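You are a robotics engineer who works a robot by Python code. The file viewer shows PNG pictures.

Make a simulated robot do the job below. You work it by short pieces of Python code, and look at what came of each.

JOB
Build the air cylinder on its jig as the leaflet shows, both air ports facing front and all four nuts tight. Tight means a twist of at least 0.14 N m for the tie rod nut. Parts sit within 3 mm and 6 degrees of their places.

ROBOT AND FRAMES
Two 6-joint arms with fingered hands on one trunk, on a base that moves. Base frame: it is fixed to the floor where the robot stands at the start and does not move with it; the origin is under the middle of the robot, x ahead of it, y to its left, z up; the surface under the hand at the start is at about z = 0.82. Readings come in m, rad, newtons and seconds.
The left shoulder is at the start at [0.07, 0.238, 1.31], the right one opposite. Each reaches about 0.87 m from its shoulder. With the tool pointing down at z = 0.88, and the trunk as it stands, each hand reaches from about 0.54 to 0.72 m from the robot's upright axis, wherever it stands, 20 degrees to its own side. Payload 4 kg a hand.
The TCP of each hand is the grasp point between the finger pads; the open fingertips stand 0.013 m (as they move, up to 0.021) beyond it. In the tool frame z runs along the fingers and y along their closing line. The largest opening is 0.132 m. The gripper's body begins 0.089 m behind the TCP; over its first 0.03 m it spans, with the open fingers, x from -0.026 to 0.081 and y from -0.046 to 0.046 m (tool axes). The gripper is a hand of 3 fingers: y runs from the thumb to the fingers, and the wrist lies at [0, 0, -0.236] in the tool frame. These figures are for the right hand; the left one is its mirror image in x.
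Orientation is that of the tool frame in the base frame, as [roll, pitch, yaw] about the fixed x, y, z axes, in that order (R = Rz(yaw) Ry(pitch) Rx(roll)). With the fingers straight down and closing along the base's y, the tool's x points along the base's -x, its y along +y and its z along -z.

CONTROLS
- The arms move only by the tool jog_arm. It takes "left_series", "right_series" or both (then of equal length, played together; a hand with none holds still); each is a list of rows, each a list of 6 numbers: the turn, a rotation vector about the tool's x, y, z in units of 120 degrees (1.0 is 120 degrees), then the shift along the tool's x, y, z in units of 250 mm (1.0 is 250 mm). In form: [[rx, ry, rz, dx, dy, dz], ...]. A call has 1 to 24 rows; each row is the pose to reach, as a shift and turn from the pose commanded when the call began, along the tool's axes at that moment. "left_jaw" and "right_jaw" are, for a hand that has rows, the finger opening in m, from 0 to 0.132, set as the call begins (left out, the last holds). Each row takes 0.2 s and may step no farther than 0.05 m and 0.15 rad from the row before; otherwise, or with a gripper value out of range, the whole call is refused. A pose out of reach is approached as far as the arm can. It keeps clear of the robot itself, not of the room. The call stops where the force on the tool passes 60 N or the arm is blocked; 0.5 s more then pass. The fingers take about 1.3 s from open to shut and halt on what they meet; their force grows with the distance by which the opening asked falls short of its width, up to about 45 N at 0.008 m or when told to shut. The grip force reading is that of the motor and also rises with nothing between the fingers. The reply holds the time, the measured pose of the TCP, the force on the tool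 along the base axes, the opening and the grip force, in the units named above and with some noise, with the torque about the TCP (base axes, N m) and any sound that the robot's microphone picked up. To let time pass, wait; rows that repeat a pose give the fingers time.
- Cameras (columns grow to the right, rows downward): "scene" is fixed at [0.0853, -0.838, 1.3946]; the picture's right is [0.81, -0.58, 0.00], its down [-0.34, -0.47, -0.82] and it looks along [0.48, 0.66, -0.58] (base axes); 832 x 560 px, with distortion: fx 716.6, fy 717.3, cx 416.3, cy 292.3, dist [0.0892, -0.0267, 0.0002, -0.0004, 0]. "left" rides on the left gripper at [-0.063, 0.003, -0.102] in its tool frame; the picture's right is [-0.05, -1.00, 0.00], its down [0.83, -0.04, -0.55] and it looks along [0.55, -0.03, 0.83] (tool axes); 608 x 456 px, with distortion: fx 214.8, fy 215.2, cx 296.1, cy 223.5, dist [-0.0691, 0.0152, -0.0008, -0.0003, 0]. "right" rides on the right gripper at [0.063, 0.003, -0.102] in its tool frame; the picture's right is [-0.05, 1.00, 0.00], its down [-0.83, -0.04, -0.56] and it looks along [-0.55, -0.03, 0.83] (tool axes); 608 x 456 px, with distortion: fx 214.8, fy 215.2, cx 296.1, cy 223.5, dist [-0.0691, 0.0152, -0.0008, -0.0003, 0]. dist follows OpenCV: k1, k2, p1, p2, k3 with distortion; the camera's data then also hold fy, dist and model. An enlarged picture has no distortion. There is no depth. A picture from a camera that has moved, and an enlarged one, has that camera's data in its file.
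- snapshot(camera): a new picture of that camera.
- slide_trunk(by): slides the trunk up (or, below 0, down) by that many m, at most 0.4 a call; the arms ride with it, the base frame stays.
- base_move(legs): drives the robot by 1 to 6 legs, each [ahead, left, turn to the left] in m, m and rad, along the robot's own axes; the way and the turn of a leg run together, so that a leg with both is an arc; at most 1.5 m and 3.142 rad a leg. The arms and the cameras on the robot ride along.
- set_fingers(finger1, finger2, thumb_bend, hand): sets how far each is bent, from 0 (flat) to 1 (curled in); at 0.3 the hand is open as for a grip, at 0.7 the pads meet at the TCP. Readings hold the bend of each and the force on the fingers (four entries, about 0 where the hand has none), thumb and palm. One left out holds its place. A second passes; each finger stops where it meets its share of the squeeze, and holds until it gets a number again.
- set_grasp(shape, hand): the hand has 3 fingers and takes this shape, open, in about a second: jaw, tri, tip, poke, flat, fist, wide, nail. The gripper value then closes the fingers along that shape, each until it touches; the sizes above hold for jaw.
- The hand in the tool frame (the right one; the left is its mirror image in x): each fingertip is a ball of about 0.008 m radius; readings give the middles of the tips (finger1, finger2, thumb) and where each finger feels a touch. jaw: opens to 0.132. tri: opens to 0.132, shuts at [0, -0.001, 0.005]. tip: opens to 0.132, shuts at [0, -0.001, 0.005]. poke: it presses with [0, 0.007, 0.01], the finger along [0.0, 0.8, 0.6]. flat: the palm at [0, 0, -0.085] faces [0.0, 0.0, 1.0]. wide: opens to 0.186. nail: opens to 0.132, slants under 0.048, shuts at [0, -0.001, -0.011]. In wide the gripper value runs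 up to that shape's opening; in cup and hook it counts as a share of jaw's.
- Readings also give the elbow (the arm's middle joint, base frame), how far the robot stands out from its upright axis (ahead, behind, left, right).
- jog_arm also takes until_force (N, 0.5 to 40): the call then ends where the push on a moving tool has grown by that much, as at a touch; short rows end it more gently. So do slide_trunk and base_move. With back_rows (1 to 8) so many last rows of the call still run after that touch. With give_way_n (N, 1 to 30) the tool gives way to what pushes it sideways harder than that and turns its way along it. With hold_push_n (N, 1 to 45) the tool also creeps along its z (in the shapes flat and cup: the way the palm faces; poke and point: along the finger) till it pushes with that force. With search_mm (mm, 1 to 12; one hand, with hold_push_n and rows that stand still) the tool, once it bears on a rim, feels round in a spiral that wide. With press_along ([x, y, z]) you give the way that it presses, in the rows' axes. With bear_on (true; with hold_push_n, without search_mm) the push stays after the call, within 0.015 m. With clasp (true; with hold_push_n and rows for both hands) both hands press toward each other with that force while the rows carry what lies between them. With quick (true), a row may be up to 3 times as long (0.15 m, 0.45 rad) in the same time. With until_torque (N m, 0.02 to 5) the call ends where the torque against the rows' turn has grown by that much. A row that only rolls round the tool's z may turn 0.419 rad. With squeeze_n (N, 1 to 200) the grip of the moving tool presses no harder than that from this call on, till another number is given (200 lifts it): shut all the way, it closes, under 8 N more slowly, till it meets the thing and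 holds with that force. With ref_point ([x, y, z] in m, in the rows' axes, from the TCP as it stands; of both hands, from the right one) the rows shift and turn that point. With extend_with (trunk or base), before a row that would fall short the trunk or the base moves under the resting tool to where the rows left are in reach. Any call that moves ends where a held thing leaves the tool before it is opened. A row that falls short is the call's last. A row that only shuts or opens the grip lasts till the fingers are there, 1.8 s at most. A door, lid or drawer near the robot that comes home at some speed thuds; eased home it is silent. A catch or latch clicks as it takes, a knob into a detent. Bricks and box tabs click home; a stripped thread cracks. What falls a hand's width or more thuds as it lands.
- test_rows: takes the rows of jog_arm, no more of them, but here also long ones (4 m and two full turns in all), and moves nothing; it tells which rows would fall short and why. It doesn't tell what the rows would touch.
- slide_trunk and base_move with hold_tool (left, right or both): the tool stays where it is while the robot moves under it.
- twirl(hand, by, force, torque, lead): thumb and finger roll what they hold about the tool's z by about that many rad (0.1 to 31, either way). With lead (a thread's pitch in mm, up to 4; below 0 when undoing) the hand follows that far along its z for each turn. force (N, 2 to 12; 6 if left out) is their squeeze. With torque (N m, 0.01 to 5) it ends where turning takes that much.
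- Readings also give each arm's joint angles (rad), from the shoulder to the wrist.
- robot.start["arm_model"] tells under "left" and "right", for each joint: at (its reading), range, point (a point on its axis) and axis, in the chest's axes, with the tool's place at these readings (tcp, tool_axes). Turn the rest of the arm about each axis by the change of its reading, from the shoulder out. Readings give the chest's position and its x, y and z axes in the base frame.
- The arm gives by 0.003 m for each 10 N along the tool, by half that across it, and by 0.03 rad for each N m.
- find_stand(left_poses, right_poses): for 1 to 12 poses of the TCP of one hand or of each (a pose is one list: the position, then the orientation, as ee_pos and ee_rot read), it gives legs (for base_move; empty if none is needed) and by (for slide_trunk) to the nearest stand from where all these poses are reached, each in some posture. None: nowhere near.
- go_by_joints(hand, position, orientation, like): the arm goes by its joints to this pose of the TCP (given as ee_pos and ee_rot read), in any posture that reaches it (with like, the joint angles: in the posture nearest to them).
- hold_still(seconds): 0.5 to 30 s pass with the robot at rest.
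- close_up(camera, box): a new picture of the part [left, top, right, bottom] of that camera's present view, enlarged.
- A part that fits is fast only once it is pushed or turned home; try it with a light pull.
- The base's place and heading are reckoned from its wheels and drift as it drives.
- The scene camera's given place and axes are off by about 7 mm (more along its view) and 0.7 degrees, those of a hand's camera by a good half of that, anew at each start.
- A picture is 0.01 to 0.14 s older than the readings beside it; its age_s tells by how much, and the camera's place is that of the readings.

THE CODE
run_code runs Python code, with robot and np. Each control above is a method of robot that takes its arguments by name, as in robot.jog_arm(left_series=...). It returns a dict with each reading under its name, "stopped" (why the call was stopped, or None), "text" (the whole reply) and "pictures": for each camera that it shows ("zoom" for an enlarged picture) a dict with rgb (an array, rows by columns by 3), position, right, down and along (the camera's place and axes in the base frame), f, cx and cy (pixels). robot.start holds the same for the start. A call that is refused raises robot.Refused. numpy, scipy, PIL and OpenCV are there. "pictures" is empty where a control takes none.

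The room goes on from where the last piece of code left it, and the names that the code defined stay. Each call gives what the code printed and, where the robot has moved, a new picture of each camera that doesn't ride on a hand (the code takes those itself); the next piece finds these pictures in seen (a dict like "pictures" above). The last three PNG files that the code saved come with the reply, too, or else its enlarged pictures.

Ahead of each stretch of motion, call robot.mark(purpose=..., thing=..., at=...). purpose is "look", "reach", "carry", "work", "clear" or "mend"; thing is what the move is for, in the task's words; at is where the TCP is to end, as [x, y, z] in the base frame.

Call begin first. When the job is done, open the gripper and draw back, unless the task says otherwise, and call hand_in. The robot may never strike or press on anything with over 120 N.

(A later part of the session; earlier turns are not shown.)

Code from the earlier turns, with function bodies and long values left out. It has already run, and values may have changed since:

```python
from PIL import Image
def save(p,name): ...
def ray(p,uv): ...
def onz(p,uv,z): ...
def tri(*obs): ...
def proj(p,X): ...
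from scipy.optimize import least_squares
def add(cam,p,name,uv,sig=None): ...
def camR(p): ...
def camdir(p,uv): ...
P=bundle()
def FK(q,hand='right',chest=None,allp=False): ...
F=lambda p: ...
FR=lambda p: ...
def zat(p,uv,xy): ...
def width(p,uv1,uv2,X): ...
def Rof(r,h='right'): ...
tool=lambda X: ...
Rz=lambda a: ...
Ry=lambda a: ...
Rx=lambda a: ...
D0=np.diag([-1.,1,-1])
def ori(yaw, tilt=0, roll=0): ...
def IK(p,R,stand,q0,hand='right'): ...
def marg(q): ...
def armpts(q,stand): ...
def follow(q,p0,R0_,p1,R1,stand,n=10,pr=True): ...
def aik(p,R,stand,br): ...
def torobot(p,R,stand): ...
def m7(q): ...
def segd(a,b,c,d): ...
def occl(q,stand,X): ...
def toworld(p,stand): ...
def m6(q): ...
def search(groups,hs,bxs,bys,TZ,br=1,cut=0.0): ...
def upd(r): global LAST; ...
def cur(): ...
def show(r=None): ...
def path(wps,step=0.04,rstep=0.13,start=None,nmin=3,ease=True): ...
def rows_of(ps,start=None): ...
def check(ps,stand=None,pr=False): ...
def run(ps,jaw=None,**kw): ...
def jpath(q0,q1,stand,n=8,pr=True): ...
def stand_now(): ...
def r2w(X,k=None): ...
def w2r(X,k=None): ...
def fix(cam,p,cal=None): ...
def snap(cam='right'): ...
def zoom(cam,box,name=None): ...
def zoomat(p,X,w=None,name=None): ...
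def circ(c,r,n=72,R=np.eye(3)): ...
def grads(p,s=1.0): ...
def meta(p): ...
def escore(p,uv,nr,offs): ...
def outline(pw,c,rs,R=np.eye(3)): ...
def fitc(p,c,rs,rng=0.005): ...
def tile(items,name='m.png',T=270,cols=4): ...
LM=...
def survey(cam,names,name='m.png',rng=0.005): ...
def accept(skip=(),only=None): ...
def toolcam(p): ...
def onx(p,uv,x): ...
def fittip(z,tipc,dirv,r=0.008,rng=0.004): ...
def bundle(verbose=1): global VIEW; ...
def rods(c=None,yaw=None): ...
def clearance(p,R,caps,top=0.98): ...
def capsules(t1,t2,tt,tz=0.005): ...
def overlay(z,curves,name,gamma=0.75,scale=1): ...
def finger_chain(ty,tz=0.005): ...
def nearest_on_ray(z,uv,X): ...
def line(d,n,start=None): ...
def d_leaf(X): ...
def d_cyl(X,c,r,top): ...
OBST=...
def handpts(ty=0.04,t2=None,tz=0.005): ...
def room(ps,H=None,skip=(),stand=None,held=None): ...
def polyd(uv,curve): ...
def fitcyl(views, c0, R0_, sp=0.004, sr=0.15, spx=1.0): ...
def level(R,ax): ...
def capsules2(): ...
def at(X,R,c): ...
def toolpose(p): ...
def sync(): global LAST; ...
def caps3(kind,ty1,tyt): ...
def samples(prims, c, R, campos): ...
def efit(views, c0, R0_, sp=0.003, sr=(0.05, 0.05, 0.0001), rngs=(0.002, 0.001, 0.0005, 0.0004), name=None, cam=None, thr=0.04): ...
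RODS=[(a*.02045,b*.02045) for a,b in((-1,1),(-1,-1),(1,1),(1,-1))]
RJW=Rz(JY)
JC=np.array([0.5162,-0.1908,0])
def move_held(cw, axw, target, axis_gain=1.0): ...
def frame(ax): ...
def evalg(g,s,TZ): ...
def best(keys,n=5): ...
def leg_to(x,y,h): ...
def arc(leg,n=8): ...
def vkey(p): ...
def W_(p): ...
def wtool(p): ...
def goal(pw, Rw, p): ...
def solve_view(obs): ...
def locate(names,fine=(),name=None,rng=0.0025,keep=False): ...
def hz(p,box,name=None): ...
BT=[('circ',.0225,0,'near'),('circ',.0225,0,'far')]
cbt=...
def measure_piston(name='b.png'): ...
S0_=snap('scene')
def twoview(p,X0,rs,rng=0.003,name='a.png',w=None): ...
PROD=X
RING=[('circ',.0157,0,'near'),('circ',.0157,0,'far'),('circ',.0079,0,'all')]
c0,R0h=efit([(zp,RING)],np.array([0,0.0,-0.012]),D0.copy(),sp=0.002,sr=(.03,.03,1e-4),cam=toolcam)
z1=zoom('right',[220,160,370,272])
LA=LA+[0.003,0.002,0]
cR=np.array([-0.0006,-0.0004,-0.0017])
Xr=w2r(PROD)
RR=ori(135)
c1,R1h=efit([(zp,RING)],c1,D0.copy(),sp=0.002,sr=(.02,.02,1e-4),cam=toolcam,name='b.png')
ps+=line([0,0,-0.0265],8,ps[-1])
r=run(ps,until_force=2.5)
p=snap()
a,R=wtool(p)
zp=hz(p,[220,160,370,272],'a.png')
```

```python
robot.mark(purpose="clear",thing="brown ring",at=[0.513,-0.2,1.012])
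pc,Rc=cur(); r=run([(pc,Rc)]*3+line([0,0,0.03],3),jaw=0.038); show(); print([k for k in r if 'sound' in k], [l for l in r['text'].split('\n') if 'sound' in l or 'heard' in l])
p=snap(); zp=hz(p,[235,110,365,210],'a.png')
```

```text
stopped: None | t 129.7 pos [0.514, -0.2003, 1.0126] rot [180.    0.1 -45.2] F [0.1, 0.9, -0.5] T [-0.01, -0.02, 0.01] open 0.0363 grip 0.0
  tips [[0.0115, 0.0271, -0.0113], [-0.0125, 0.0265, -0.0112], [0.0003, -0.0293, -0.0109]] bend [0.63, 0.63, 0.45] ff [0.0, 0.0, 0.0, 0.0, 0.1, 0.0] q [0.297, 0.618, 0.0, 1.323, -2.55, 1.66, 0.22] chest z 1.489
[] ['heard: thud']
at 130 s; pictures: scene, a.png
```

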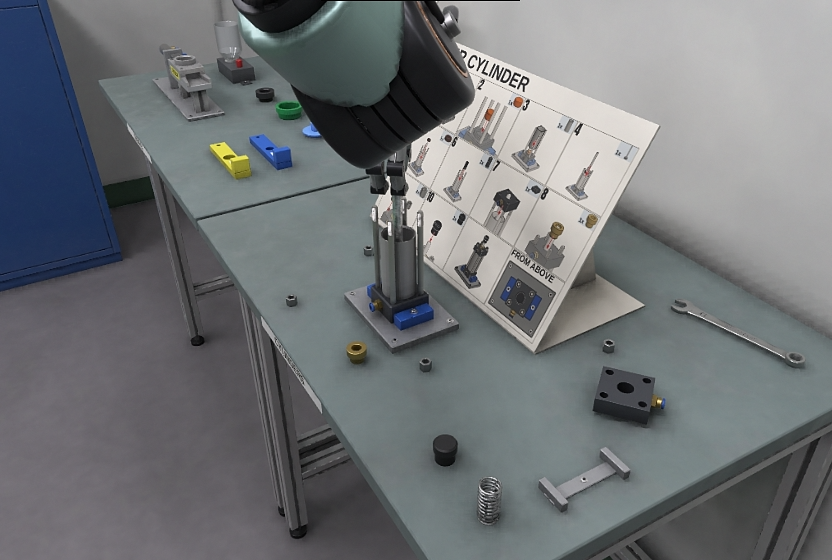

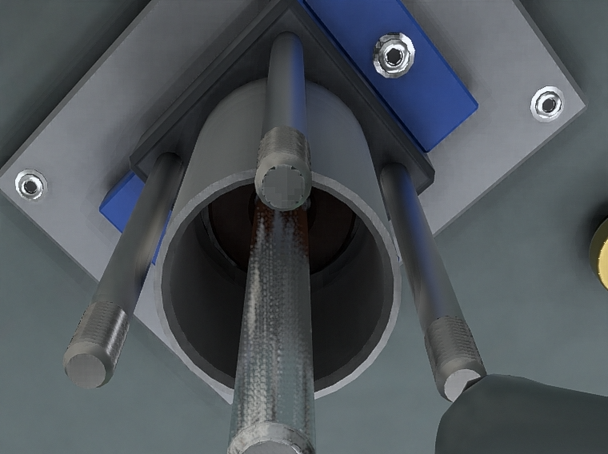

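```python
p=locate(['screw_fr','screw_br','bush','nutD','screw_blue'],['BR','BL']); zp=hz(p,[250,135,352,212])
overlay(zp,[circ(np.r_[JC[:2],.8955],.0157,48),circ(np.r_[JC[:2],.8855],.0195,48)],'b.png',gamma=0.45,scale=1.4)
X,e=twoview(p,PROD,LM['rodtop']); print(X,e); PROD=X
X=w2r(P['spring']); CS=np.array([0,0.001,-0.011]); RS=ori(125)
robot.mark(purpose="reach",thing="spring",at=[float(X[0]),float(X[1]),0.843])
ps=path([at([.503,-.28,1.015],ori(132),CS),at([.455,-.42,.94],RS,CS),at([X[0],X[1],0.878],RS,CS)],step=0.035); print(len(ps),check(ps),[aik(*x,stand_now(),1)[1].round(2) for x in ps],room(ps,handpts(0.028,tz=-0.011)),check([at([X[0],X[1],0.853],RS,CS)]))
```

```text
view [-0.9  0.3 -0.2  0.3  0.3  1.2] {'screw_fr': 0.3, 'screw_br': 0.6, 'bush': 0.1, 'nutD': 0.1, 'screw_blue': 0.8, 'BR': 1.1, 'BL': 1.1}
[ 0.5154 -0.1878  1.0027] [7.065008156929882e-05, 7.065008156929411e-05]
13 [0.34, 0.4, 0.47, 0.57, 0.68, 0.73, 0.65, 0.55, 0.46, 0.38, 0.33, 0.3, 0.28] [np.float64(0.64), np.float64(0.73), np.float64(0.82), np.float64(0.91), np.float64(0.98), np.float64(1.03), np.float64(1.06), np.float64(1.07), np.float64(1.07), np.float64(1.06), np.float64(1.02), np.float64(0.98), np.float64(0.96)] {'jig': (0.017, 0), 'prod': (0.011, 0), 'knob': (0.044, 9), 'spring': (-0.0, 11), 'table': (0.033, 12)} [0.38]
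at 130 s; pictures: b.png, a.png
```

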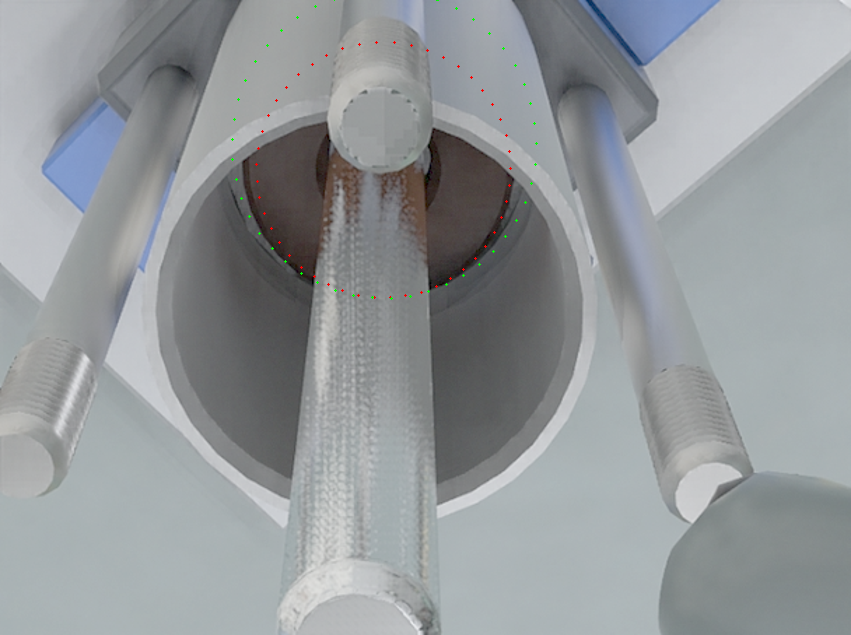

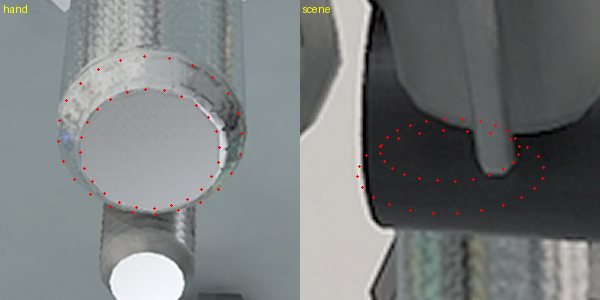

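```python
zh=zoomat(p,np.array([.517,-.190,1.0067])); zh['position']=p['position']; ch,_,_=fitc(zh,np.array([.517,-.190,1.0067]),LM['rodtop'],0.003); WH=W_(zh)
ps=path([at([.503,-.28,1.018],ori(132),CS),at([.45,-.43,.945],RS,CS),at([X[0]+.006,X[1]+.01,0.895],RS,CS),at([X[0],X[1],0.881],RS,CS)],step=0.035); print(len(ps),check(ps),room(ps,handpts(0.028,tz=-0.011)))
r=run(ps); show()
zs=zoomat(S0_,np.array([.517,-.190,1.0067])); cs,uv,o=fitc(zs,np.array([.517,-.190,1.0067]),LM['rodtop'],0.003); tile([(zs,cs,uv,'scene')],'a.png'); PROD,e=tri((WH,ch),(W_(zs),cs)); print(PROD,e)
p=locate(['knob','nutD','bush','cradle'],name='b.png'); zp=hz(p,[220,130,370,242]); zs=zoomat(S0_,P['spring']-[0,0,.02])
SPR=[('circ',.0108,0.043,'all'),('side',.0110,0.003,0.040)]
c,Rs_=efit([(zp,SPR),(zs,SPR)],np.r_[P['spring'][:2],0.8195],np.eye(3),sp=(.003,.003,.001),sr=1e-4,name='c.png'); print(c)
```

```text
13 [0.34, 0.4, 0.47, 0.57, 0.69, 0.73, 0.6, 0.49, 0.39, 0.3, 0.25, 0.26, 0.27] {'jig': (0.018, 0), 'prod': (0.011, 0), 'spring': (0.004, 11), 'knob': (0.054, 12), 'table': (0.036, 12)}
stopped: None | t 132.8 pos [0.3934, -0.5227, 0.8701] rot [-179.9    0.1  -54.6] F [-0.2, -0.3, 0.1] T [-0.01, 0.0, -0.02] open 0.0364 grip 0.1
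  tips [[0.0115, 0.0271, -0.0113], [-0.0125, 0.0265, -0.0112], [0.0003, -0.0293, -0.0109]] bend [0.63, 0.63, 0.45] ff [0.0, 0.1, 0.0, 0.0, 0.0, 0.1] q [-0.911, 0.998, 0.0, 1.665, -2.243, 0.712, 0.651] chest z 1.4884
[ 0.517  -0.1897  1.0066] [2.743028180977561e-05, 2.743028180985222e-05]
view [ 0.2  0.3 -0.1  1.2 -0.2 -0.3] {'knob': 0.4, 'nutD': 3.3, 'bush': 10.5, 'cradle': 1.2}
efit n 107 inl 0.79 d mm [-0.27 -1.23 -0.12] rot deg [0. 0. 0.]
[ 0.3993 -0.5122  0.8194]
at 133 s; pictures: scene, a.png, b.png, c.png
```

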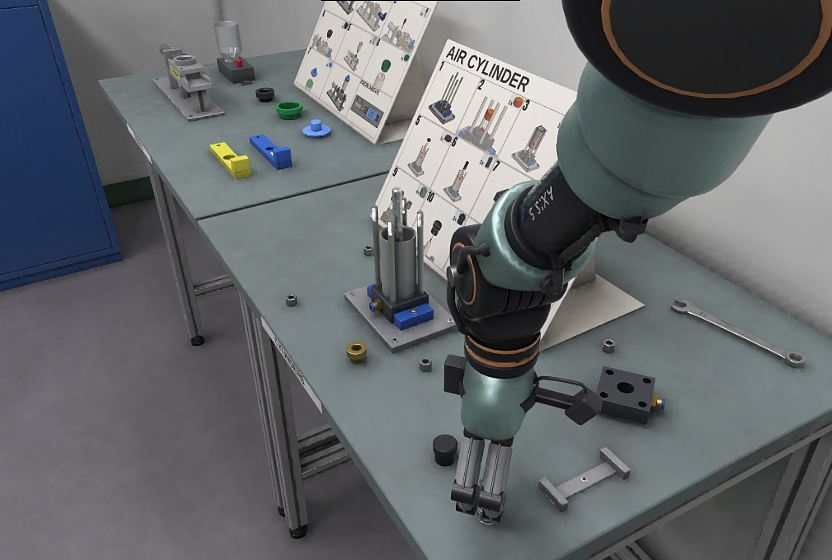

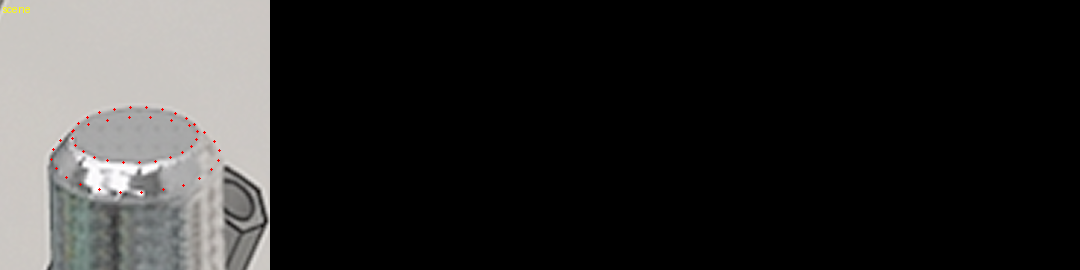

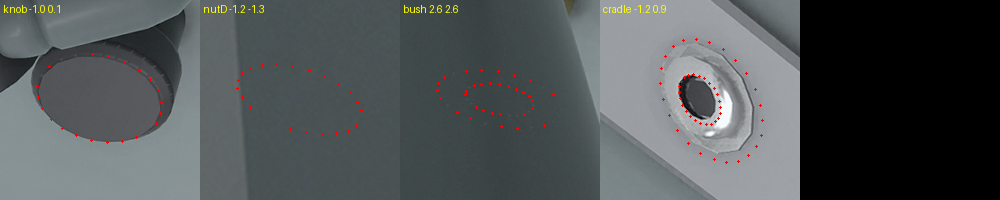

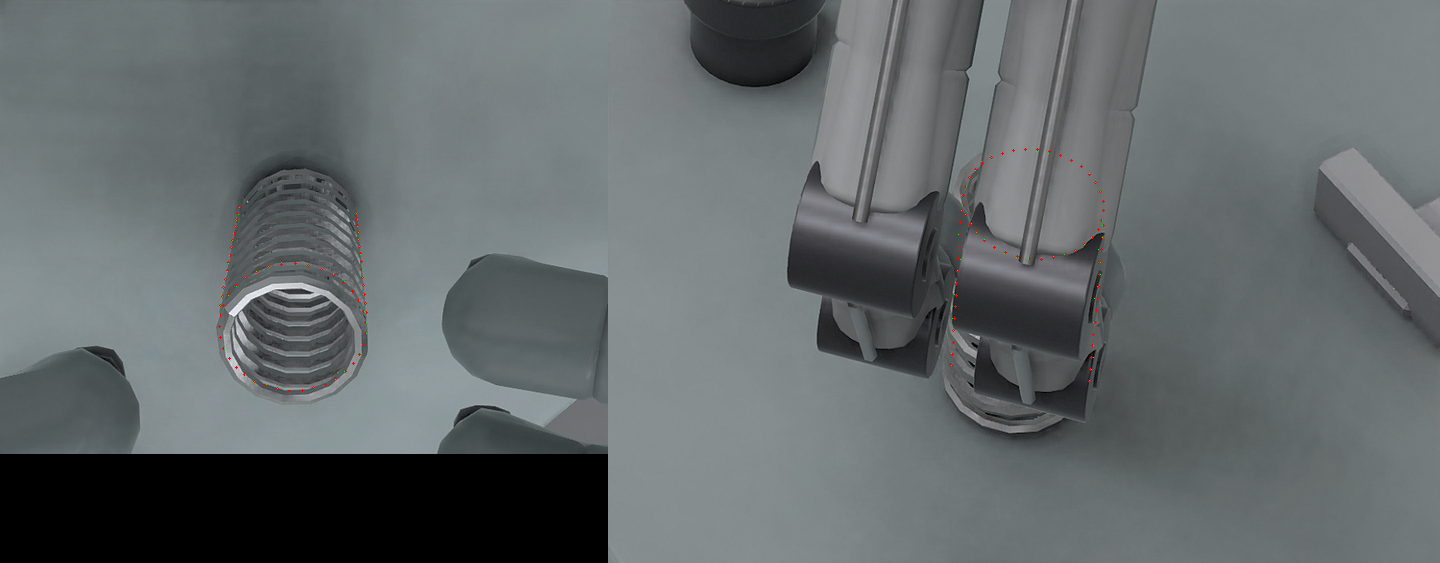

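```python
ct=onz(W_(zp),(293,340),0.864); cb_=onz(W_(zp),(298,222),0.8205); print(ct,cb_,P['spring'])
t=goal(*at(np.r_[ct[:2],0.855],ori(125.5),CS),p)
r=run(path([t],step=0.009),until_force=2.5); show()
z=zoom('right',[220,150,370,262],'a.png')
pc,Rc=cur(); r=run([(pc,Rc)]*6,jaw=0.0,squeeze_n=6); show(); print(r.get('right_touch'))
zp=zoom('right',[220,150,370,262],'b.png')
```

```text
[ 0.3989 -0.5117  0.864 ] [ 0.3986 -0.5112  0.8205] [ 0.3996 -0.511   0.8625]
stopped: None | t 134.5 pos [0.3947, -0.521, 0.8432] rot [-180.     0.1  -55.2] F [-0.6, -0.4, 0.2] T [0.0, 0.02, 0.01] open 0.0364 grip 0.0
  tips [[0.0115, 0.0271, -0.0113], [-0.0125, 0.0265, -0.0112], [0.0003, -0.0293, -0.0109]] bend [0.63, 0.63, 0.45] ff [0.0, 0.1, 0.0, 0.1, 0.0, 0.1] q [-0.794, 0.864, 0.0, 1.559, -2.269, 0.766, 0.522] chest z 1.4884
stopped: None | t 137.0 pos [0.3948, -0.521, 0.8434] rot [-180.     0.1  -55.2] F [0.2, 0.1, 0.8] T [-0.01, -0.01, 0.0] open 0.0143 grip 5.6
  tips [[0.0119, 0.0142, -0.0108], [-0.0118, 0.0146, -0.0104], [-0.0003, -0.0189, -0.0123]] bend [0.72, 0.72, 0.54] ff [2.6, 2.5, 0.1, 0.0, 4.5, 0.0] q [-0.796, 0.864, 0.0, 1.559, -2.269, 0.766, 0.524] chest z 1.4884
[[0.0066, 0.0088, -0.0065], [-0.0072, 0.0091, -0.0083], [0.0003, -0.0112, -0.0114]]
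at 137 s; pictures: scene, a.png, b.png
```

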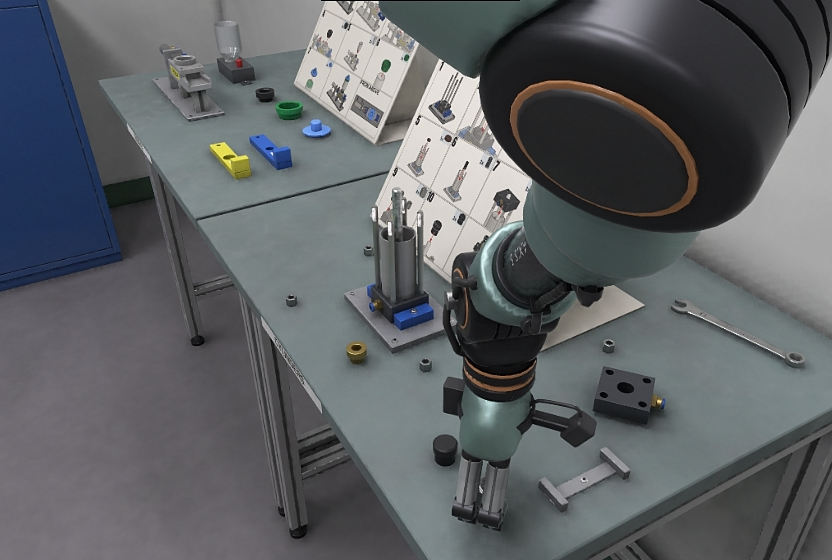

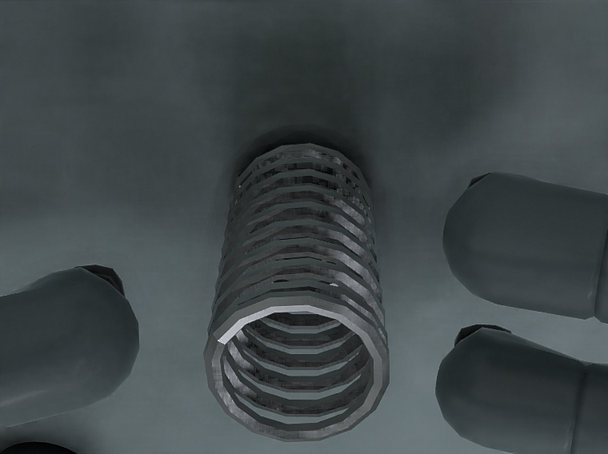

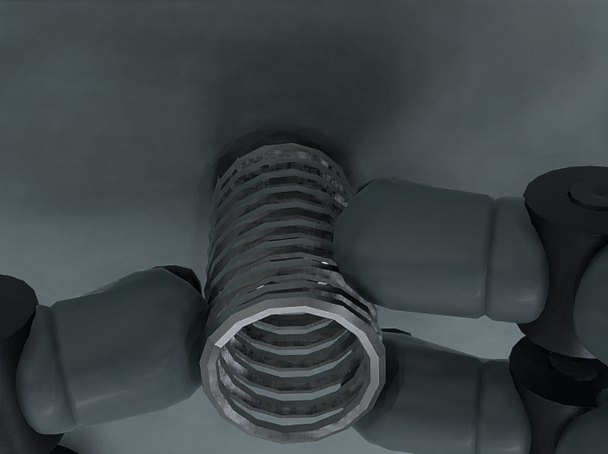

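```python
robot.mark(purpose="carry",thing="spring",at=[0.513,-0.2,0.982])
del OBST['spring']
cS=np.array([0,-0.004,0.0235]); Xr=w2r(PROD); RS=ori(135); pc,Rc=cur()
held=np.array([[0,-.002,.012,.012]])
ps=path([at([.402,-.508,.842],Rc,cS),at([.455,-.43,.905],ori(128),cS),at([.50,-.30,1.0],ori(133),cS),at([.51,-.24,1.018],RS,cS),at([Xr[0],Xr[1],1.016],RS,cS)],step=0.035); print(len(ps),check(ps),room(ps,handpts(0.018,tz=-0.011),held=held))
r=run(ps[:3]); show(); z=zoom('right',[220,150,370,262],'a.png')
if r['right_grasp_force']>3 and r['right_opening']>0.008:
    r=upd(robot.jog_arm(right_series=rows_of(ps[3:],ps[2]))); show()
    p=locate(['screw_fr','screw_br','bush','nutD','screw_blue'],['BR']); a,R=wtool(p); zp=hz(p,[220,150,370,262],'b.png'); zs=zoomat(S0_,PROD,120,'c.png')
```

```text
14 [0.34, 0.32, 0.36, 0.43, 0.5, 0.57, 0.67, 0.76, 0.63, 0.5, 0.39, 0.32, 0.29, 0.29] {'table': (0.015, 0), 'knob': (0.037, 1), 'jig': (0.035, 13), 'prod': (0.008, 13)}
stopped: None | t 138.1 pos [0.4224, -0.4715, 0.8996] rot [-179.9   -0.1  -54. ] F [-0.5, 0.2, -0.5] T [0.0, 0.0, 0.01] open 0.0142 grip 6.1
  tips [[0.0119, 0.0142, -0.0108], [-0.0118, 0.0146, -0.0104], [-0.0003, -0.0189, -0.0123]] bend [0.72, 0.72, 0.53] ff [3.0, 3.1, 0.1, 0.0, 5.3, 0.0] q [-0.817, 1.093, 0.0, 1.696, -2.162, 0.815, 0.67] chest z 1.487
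stopped: None | t 140.7 pos [0.5101, -0.2014, 1.0372] rot [179.7   0.  -45.3] F [0.4, 0.1, 0.4] T [-0.01, -0.02, -0.02] open 0.0139 grip 5.8
  tips [[0.0119, 0.0142, -0.0108], [-0.0116, 0.0126, -0.0118], [-0.0003, -0.0189, -0.0123]] bend [0.72, 0.72, 0.53] ff [3.0, 2.9, 0.1, 0.0, 4.9, 0.0] q [0.291, 0.649, 0.0, 1.4, -2.515, 1.726, 0.258] chest z 1.4873
view [ 0.  -0.1 -0.1  0.3 -0.   0.1] {'screw_fr': 0.4, 'screw_br': 0.8, 'bush': 0.3, 'nutD': 0.2, 'screw_blue': 1.2, 'BR': 0.4}
at 141 s; pictures: scene, a.png, b.png, c.png
```

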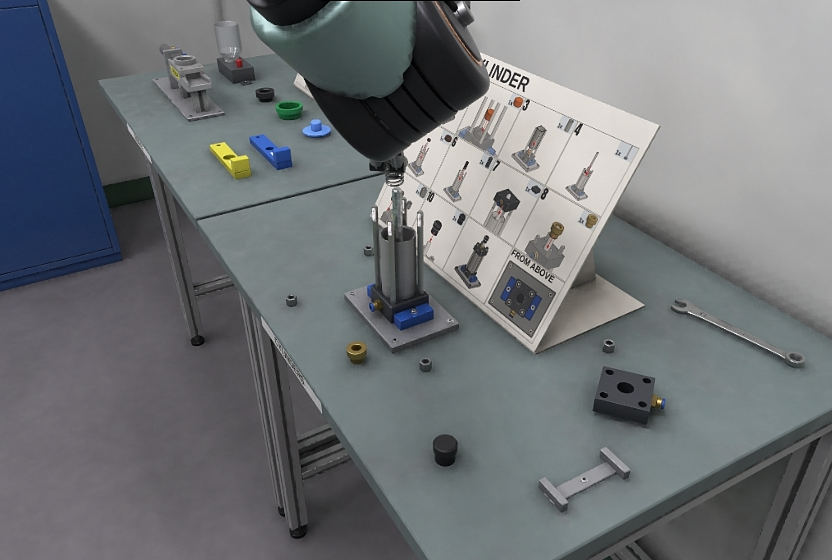

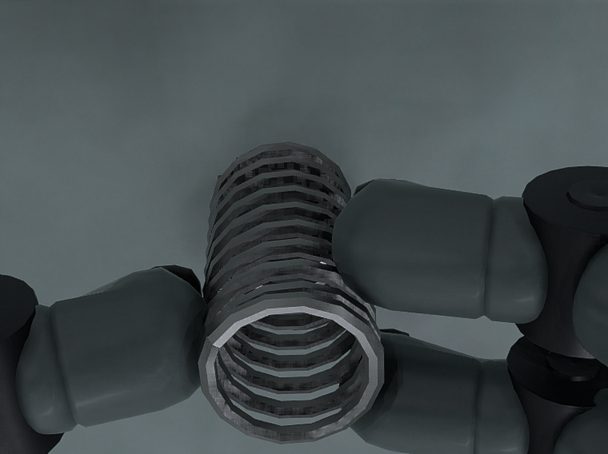

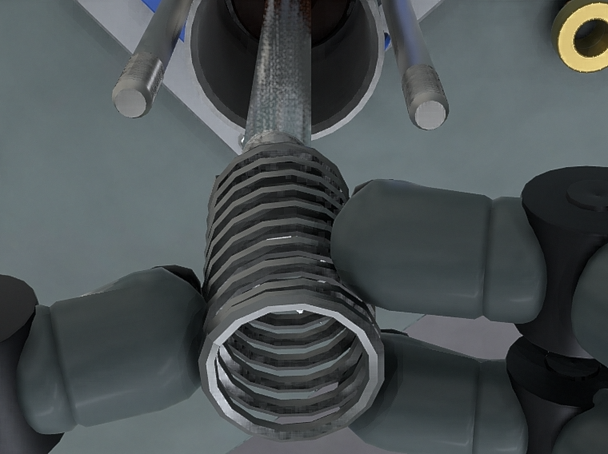

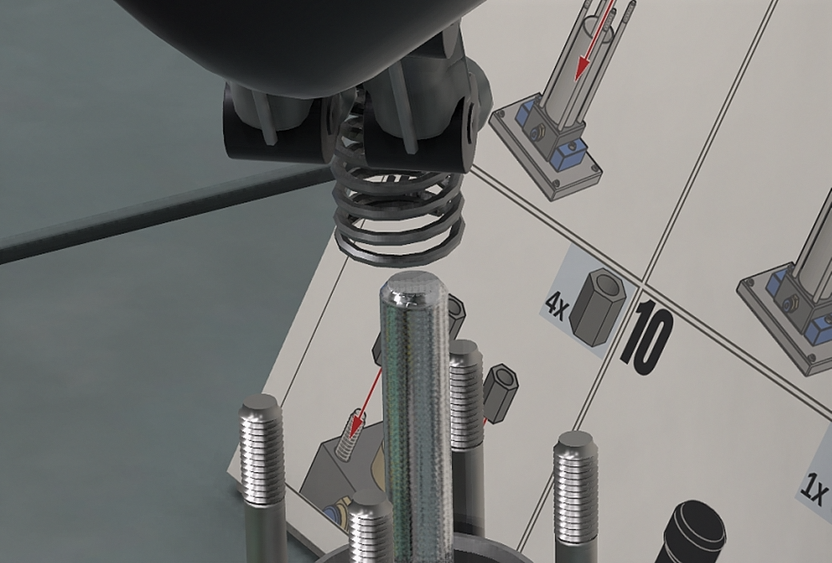

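```python
foot,e=tri((W_(zp),(280,197)),(W_(zs),(399,234))); print(foot,e,R.T@(foot-a),foot-PROD)
o_,d_=ray(W_(zp),(292,372)); s=least_squares(lambda t:np.linalg.norm(o_+d_*t[0]-foot)-0.044,[0.1]).x[0]; top=o_+d_*s; axw=(top-foot)/0.044; print(R.T@(top-a),axw)
overlay(zp,[circ(foot,.011,36,frame(axw)),circ(top,.011,36,frame(axw))],'a.png'); overlay(zs,[circ(foot,.011,36,frame(axw))],'b.png')
```

```text
[ 0.515  -0.1899  1.0157] [0.00072818055195635, 0.0007281805519563897] [ 0.0004 -0.0027  0.022 ] [-0.0021 -0.0002  0.0091]
[ 0.0009  0.0002 -0.0219] [-0.0347 -0.0535  0.998 ]
at 141 s; pictures: a.png, b.png
```

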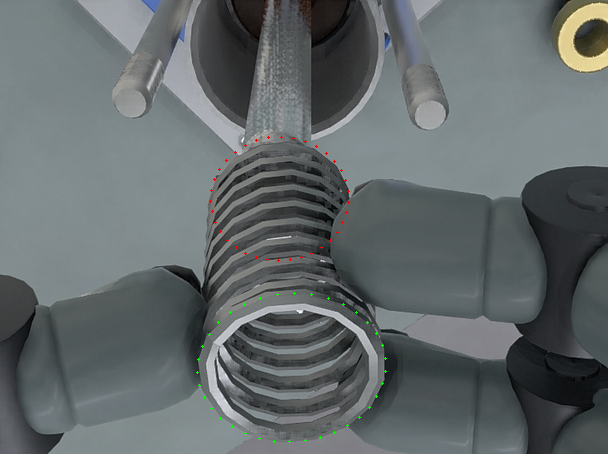

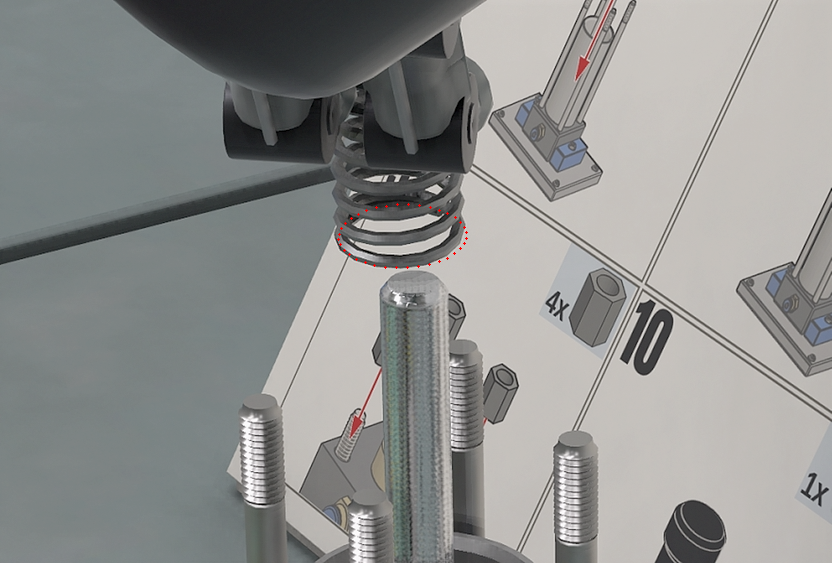

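```python
foot=foot+[-0.0004,0.0003,0]
t=move_held(foot,axw,np.r_[PROD[:2],1.011],0.9); ps=path([t],nmin=3,ease=False); ps+=path([(t[0]+[0,0,0.961-1.011],t[1])],step=0.008,start=ps[-1])
r=run(ps,until_force=2.5); show(); p=snap(); zp=hz(p,[220,150,370,262],'a.png'); zs=zoomat(S0_,PROD-[0,0,.03],120,'b.png')
```

```text
stopped: None | t 144.0 pos [0.513, -0.2019, 0.9829] rot [176.8  -0.9 -45.2] F [0.1, 0.5, -1.4] T [0.01, 0.01, 0.01] open 0.0143 grip 6.1
  tips [[0.0124, 0.0128, -0.0121], [-0.0119, 0.013, -0.0121], [0.0002, -0.0194, -0.0111]] bend [0.72, 0.72, 0.54] ff [4.0, 3.9, 0.0, 0.0, 5.7, 0.0] q [0.358, 0.555, 0.0, 1.171, -2.63, 1.639, 0.155] chest z 1.4873
at 144 s; pictures: scene, a.png, b.png
```

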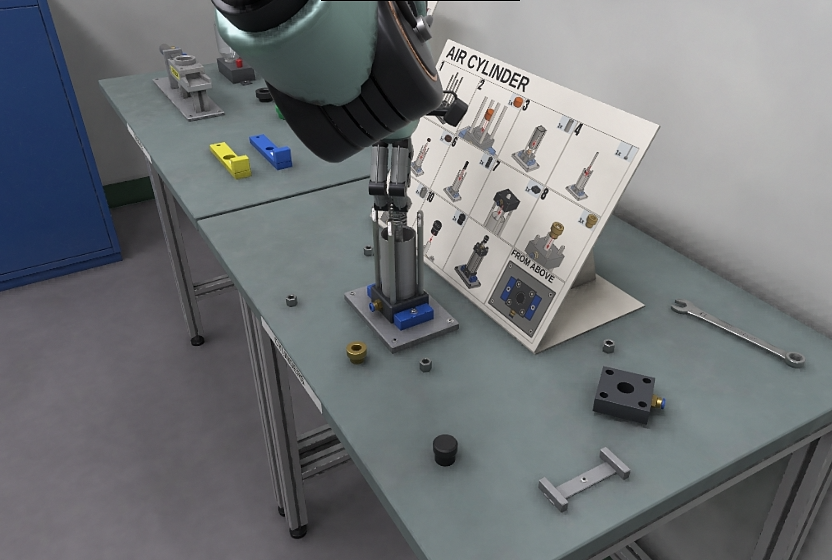

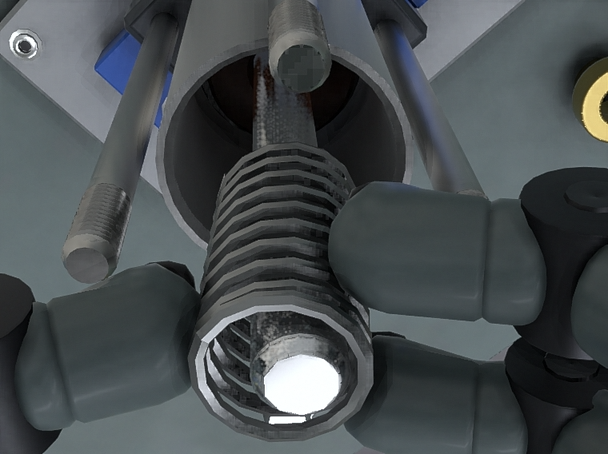

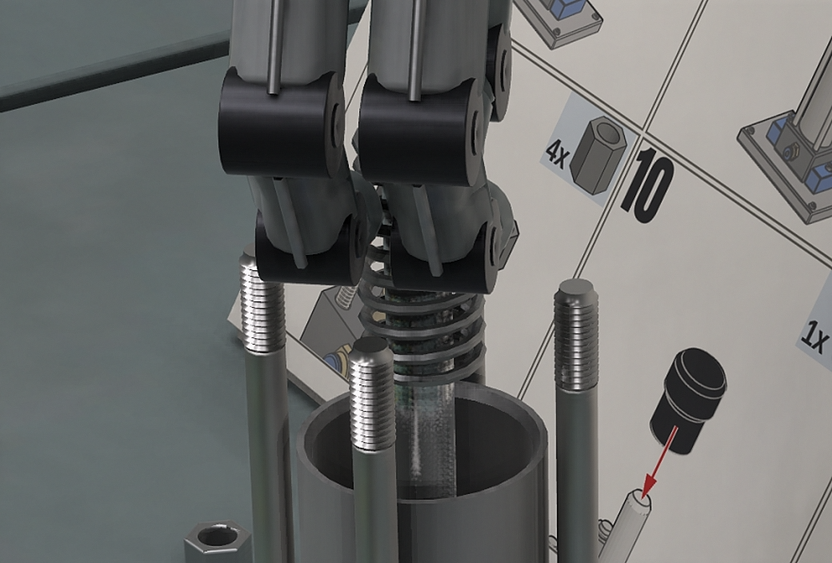

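```python
robot.mark(purpose="clear",thing="spring",at=[0.513,-0.2,1.03])
pc,Rc=cur(); r=run([(pc,Rc)]*3+line([0,0,0.045],4),jaw=0.034); show(); print([l for l in r['text'].split('\n') if 'heard' in l])
p=locate(['screw_fr','screw_br','bush','nutD','screw_blue'],['BR','BL']); zp=hz(p,[245,115,357,199]); zs=zoomat(S0_,PROD-[0,0,.04],120,'b.png')
overlay(zp,[circ(np.r_[JC[:2],.9395],.011,48)],'a.png',gamma=0.6,scale=1.4)
X=w2r(P['head']); CH=np.array([0,0,0.005])
for tz in (1.487,1.45,1.42,1.39):
    print(tz,[ (lambda q: None if q is None else (round(float(m7(q)),2),q[1].round(2),q[3].round(2)))(aik(*at([X[0],X[1],z],ori(122.5),CH),stand_now()[:3]+(tz,),1)) for z in (0.8345,0.87,0.90,0.93)])
```

```text
stopped: None | t 146.9 pos [0.5145, -0.2024, 1.0307] rot [176.8  -0.9 -45.2] F [-0.3, -0.4, 0.6] T [0.02, -0.02, -0.01] open 0.0325 grip 0.2
  tips [[0.0115, 0.0246, -0.0106], [-0.012, 0.0246, -0.0106], [0.0003, -0.0268, -0.0118]] bend [0.65, 0.65, 0.46] ff [0.0, 0.1, 0.0, 0.0, 0.0, 0.0] q [0.356, 0.609, 0.0, 1.297, -2.574, 1.754, 0.204] chest z 1.4873
[]
view [-2.9 -0.4 -0.3  0.1  0.6  0.6] {'screw_fr': 0.4, 'screw_br': 0.8, 'bush': 0.4, 'nutD': 0.1, 'screw_blue': 0.8, 'BR': 0.9, 'BL': 0.7}
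1.487 [None, (0.27, np.float64(0.87), np.float64(0.57)), (0.49, np.float64(0.96), np.float64(0.79)), (0.65, np.float64(1.06), np.float64(0.95))]
1.45 [(0.28, np.float64(0.88), np.float64(0.58)), (0.53, np.float64(0.98), np.float64(0.83)), (0.68, np.float64(1.09), np.float64(0.98)), (0.71, np.float64(1.22), np.float64(1.09))]
1.42 [(0.5, np.float64(0.97), np.float64(0.8)), (0.68, np.float64(1.09), np.float64(0.98)), (0.71, np.float64(1.22), np.float64(1.09)), (0.43, np.float64(1.45), np.float64(1.19))]
1.39 [(0.65, np.float64(1.07), np.float64(0.95)), (0.71, np.float64(1.22), np.float64(1.09)), (0.43, np.float64(1.45), np.float64(1.19)), None]
at 147 s; pictures: scene, b.png, a.png
```

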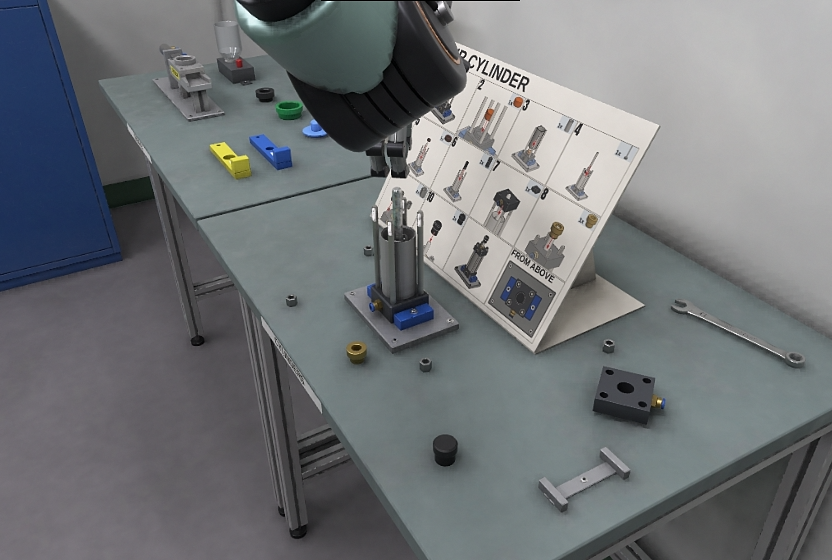

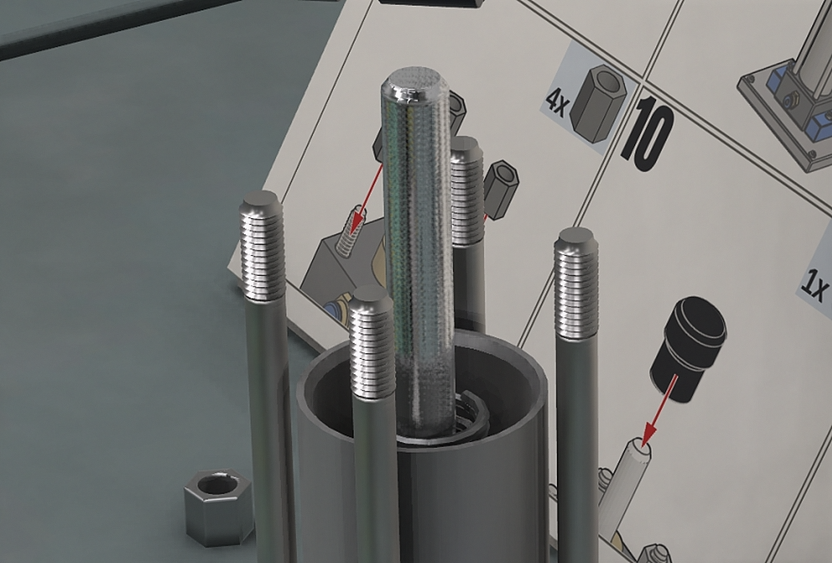

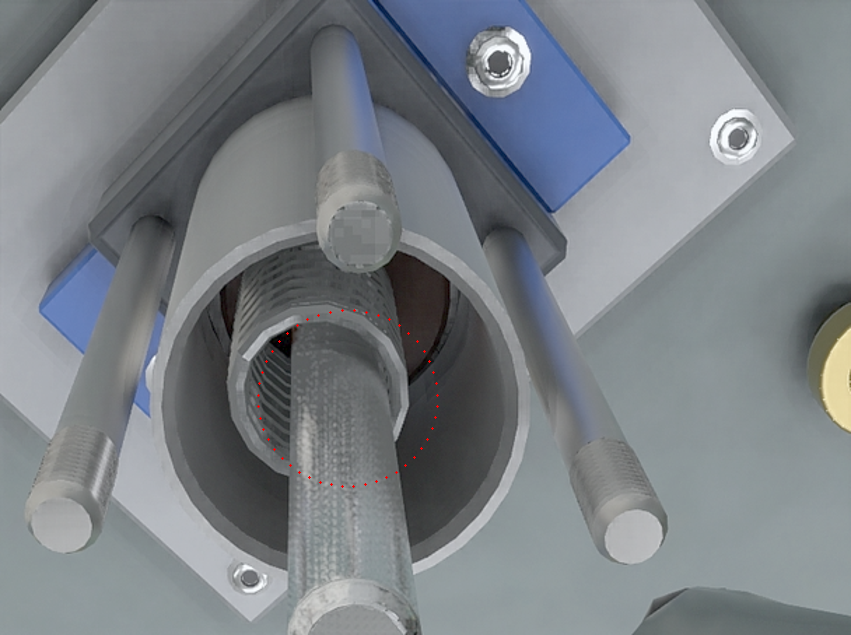

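```python
zq=hz(p,[262,140,330,191],'c.png')
SPR=[('circ',.0112,0.0,'near'),('circ',.0112,0.0,'far'),('circ',.009,0.0,'near'),('side',.0112,-0.028,-0.002)]
c,Rs_=efit([(zp,SPR),(zs,[('circ',.0112,0.0,'near')])],np.r_[JC[:2]+[.0028,.002],0.9395],np.eye(3),sp=(.002,.002,.001),sr=(.03,.03,1e-4),rngs=(0.0012,0.0006,0.0004),name='a.png'); print(c-JC,Rs_[:,2])
cbt2,_=efit([(zp,[('circ',.0227,0,'near'),('circ',.0227,0,'far')]),(zs,BT+[('side',.0227,-.03,-.003)])],cbt.copy(),np.eye(3),sr=1e-4,rngs=(0.001,0.0005),name='b.png'); print(cbt2,c-cbt2)
X,e=twoview(p,PROD,LM['rodtop'],name='d.png'); print(X,e,X-cbt2)
Image.open('a.png').save('a.png'); Image.open('c.png').save('c.png'); Image.open('b.png').save('b.png')
```

```text
efit n 96 inl 0.82 d mm [ 0.37  0.08 -0.29] rot deg [-0.53 -0.12 -0.  ]
[0.0032 0.0021 0.9392] [-0.0021  0.0093  1.    ]
efit n 75 inl 0.71 d mm [-0.29 -0.35  0.26] rot deg [0. 0. 0.]
[ 0.5159 -0.1914  0.9459] [ 0.0035  0.0027 -0.0067]
[ 0.5172 -0.1899  1.0066] [0.00019894315231640543, 0.00019894315231637255] [0.0013 0.0015 0.0607]
at 147 s; pictures: a.png, c.png, b.png
```

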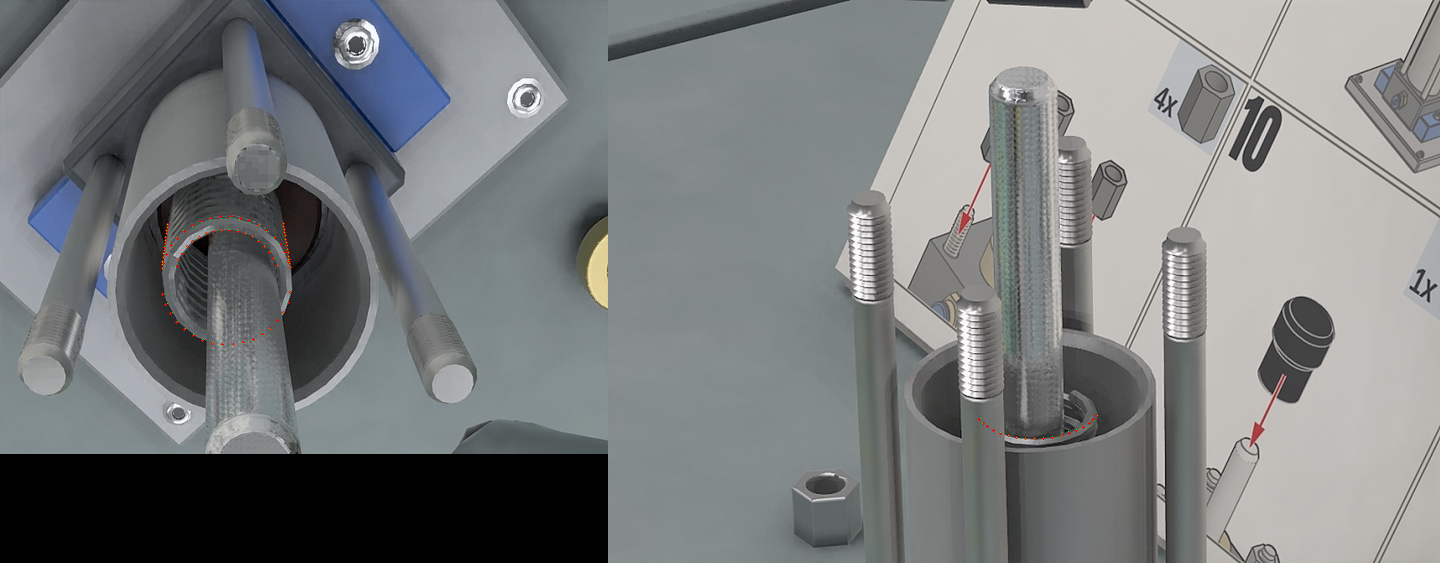

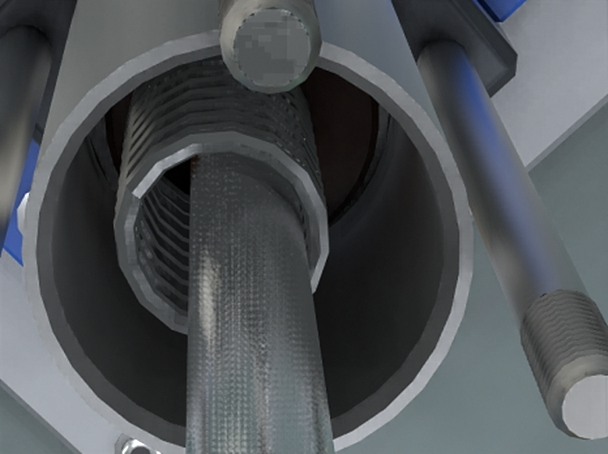

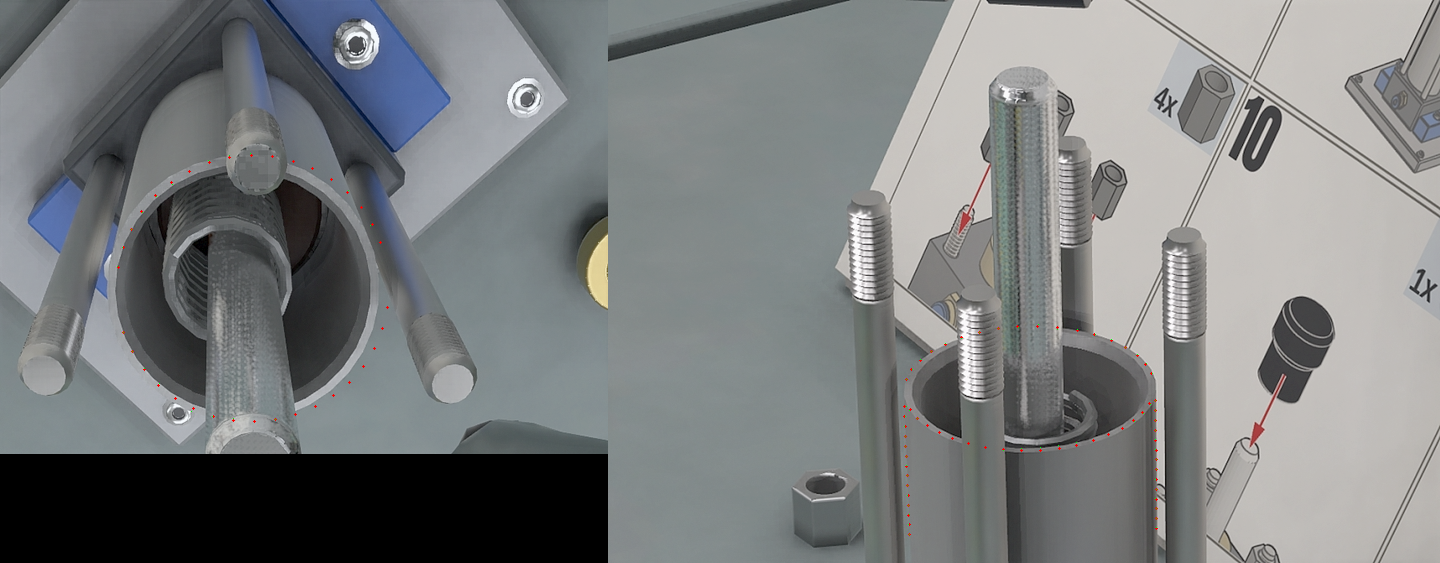

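```python
zs2=zoomat(S0_,np.r_[JC[:2],0.945],100)
JH=[('circ',.0029,.9801,'all',RODS[i]) for i in (1,2,3)]+[('side',.0038,.875,.955,RODS[i]) for i in (1,2)]
cjh,Rjh=efit([(zp,JH)],JC.copy(),RJW,sp=(.001,.001,.0004),sr=(1e-5,1e-5,1e-5),rngs=(0.001,0.0005,0.0003),name='a.png')
JS=[('circ',.0029,.9801,'all',o) for o in RODS]+[('side',.0038,.91,.955,RODS[i]) for i in (0,3)]
cjs,Rjs=efit([(zs2,JS)],JC.copy(),RJW,sp=(.001,.001,.0004),sr=1e-5,rngs=(0.001,0.0005,0.0003),name='b.png')
print(cjh-JC,cjs-JC)
def shifted(z):
    w=W_(z); w['position']=w['position']-((cjh-JC) if z['cam']=='right' else (cjs-JC)); return w
for rr in (0.0108,0.011,0.0112):
    c,_=efit([(zp,[('circ',rr,0.0,'near'),('circ',rr,0.0,'far'),('side',rr,-0.012,-0.001)]),(zs2,[('circ',rr,0.0,'near')])],np.r_[JC[:2]+[.0024,.0019],0.9393],np.eye(3),sp=(.002,.002,.001),sr=1e-5,rngs=(0.0008,0.0004,0.0003),cam=shifted,name='c.png'); print('spring',rr,c-JC,np.linalg.norm((c-JC)[:2]))
c,Rr=efit([(zp,[('side',.006,0.955,.995)]),(zs2,[('side',.006,0.955,1.0)])],JC.copy(),np.eye(3),sp=(.002,.002,1e-5),sr=1e-5,rngs=(0.001,0.0005,0.0003),cam=shifted); print('rod',c-JC)
c,_=efit([(zp,[('circ',.0223,0,'near'),('circ',.0223,0,'far')]),(zs2,[('circ',.0223,0,'near'),('circ',.0223,0,'far'),('side',.0223,-.03,-.003)])],np.r_[JC[:2],.9455],np.eye(3),sr=1e-5,rngs=(0.001,0.0005,0.0003),cam=shifted); print('barrel',c-JC)
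```

```text
efit n 112 inl 0.72 d mm [-0.16  0.52 -1.53] rot deg [-0.  0.  0.]
efit n 163 inl 0.93 d mm [-0.09 -0.12  0.21] rot deg [ 0.  0. -0.]
[-0.0002  0.0005 -0.0015] [-0.0001 -0.0001  0.0002]
efit n 71 inl 0.83 d mm [-0.16 -0.01  0.02] rot deg [-0.  0. -0.]
spring 0.0108 [0.0022 0.0019 0.9393] 0.002928276101556947
efit n 68 inl 0.78 d mm [ 0.47 -0.09 -0.04] rot deg [-0. -0.  0.]
spring 0.011 [0.0029 0.0018 0.9393] 0.0033887029354954367
efit n 75 inl 0.87 d mm [ 0.54  0.04 -0.03] rot deg [-0. -0. -0.]
spring 0.0112 [0.0029 0.0019 0.9393] 0.003520543308009929
efit n 40 inl 0.78 d mm [ 0.11  0.02 -0.  ] rot deg [ 0. -0.  0.]
rod [ 0.0001  0.     -0.    ]
efit n 75 inl 0.67 d mm [ 0.16 -0.43  0.49] rot deg [-0.  0.  0.]
barrel [ 0.0002 -0.0004  0.946 ]
at 147 s; pictures: a.png, b.png, c.png
```

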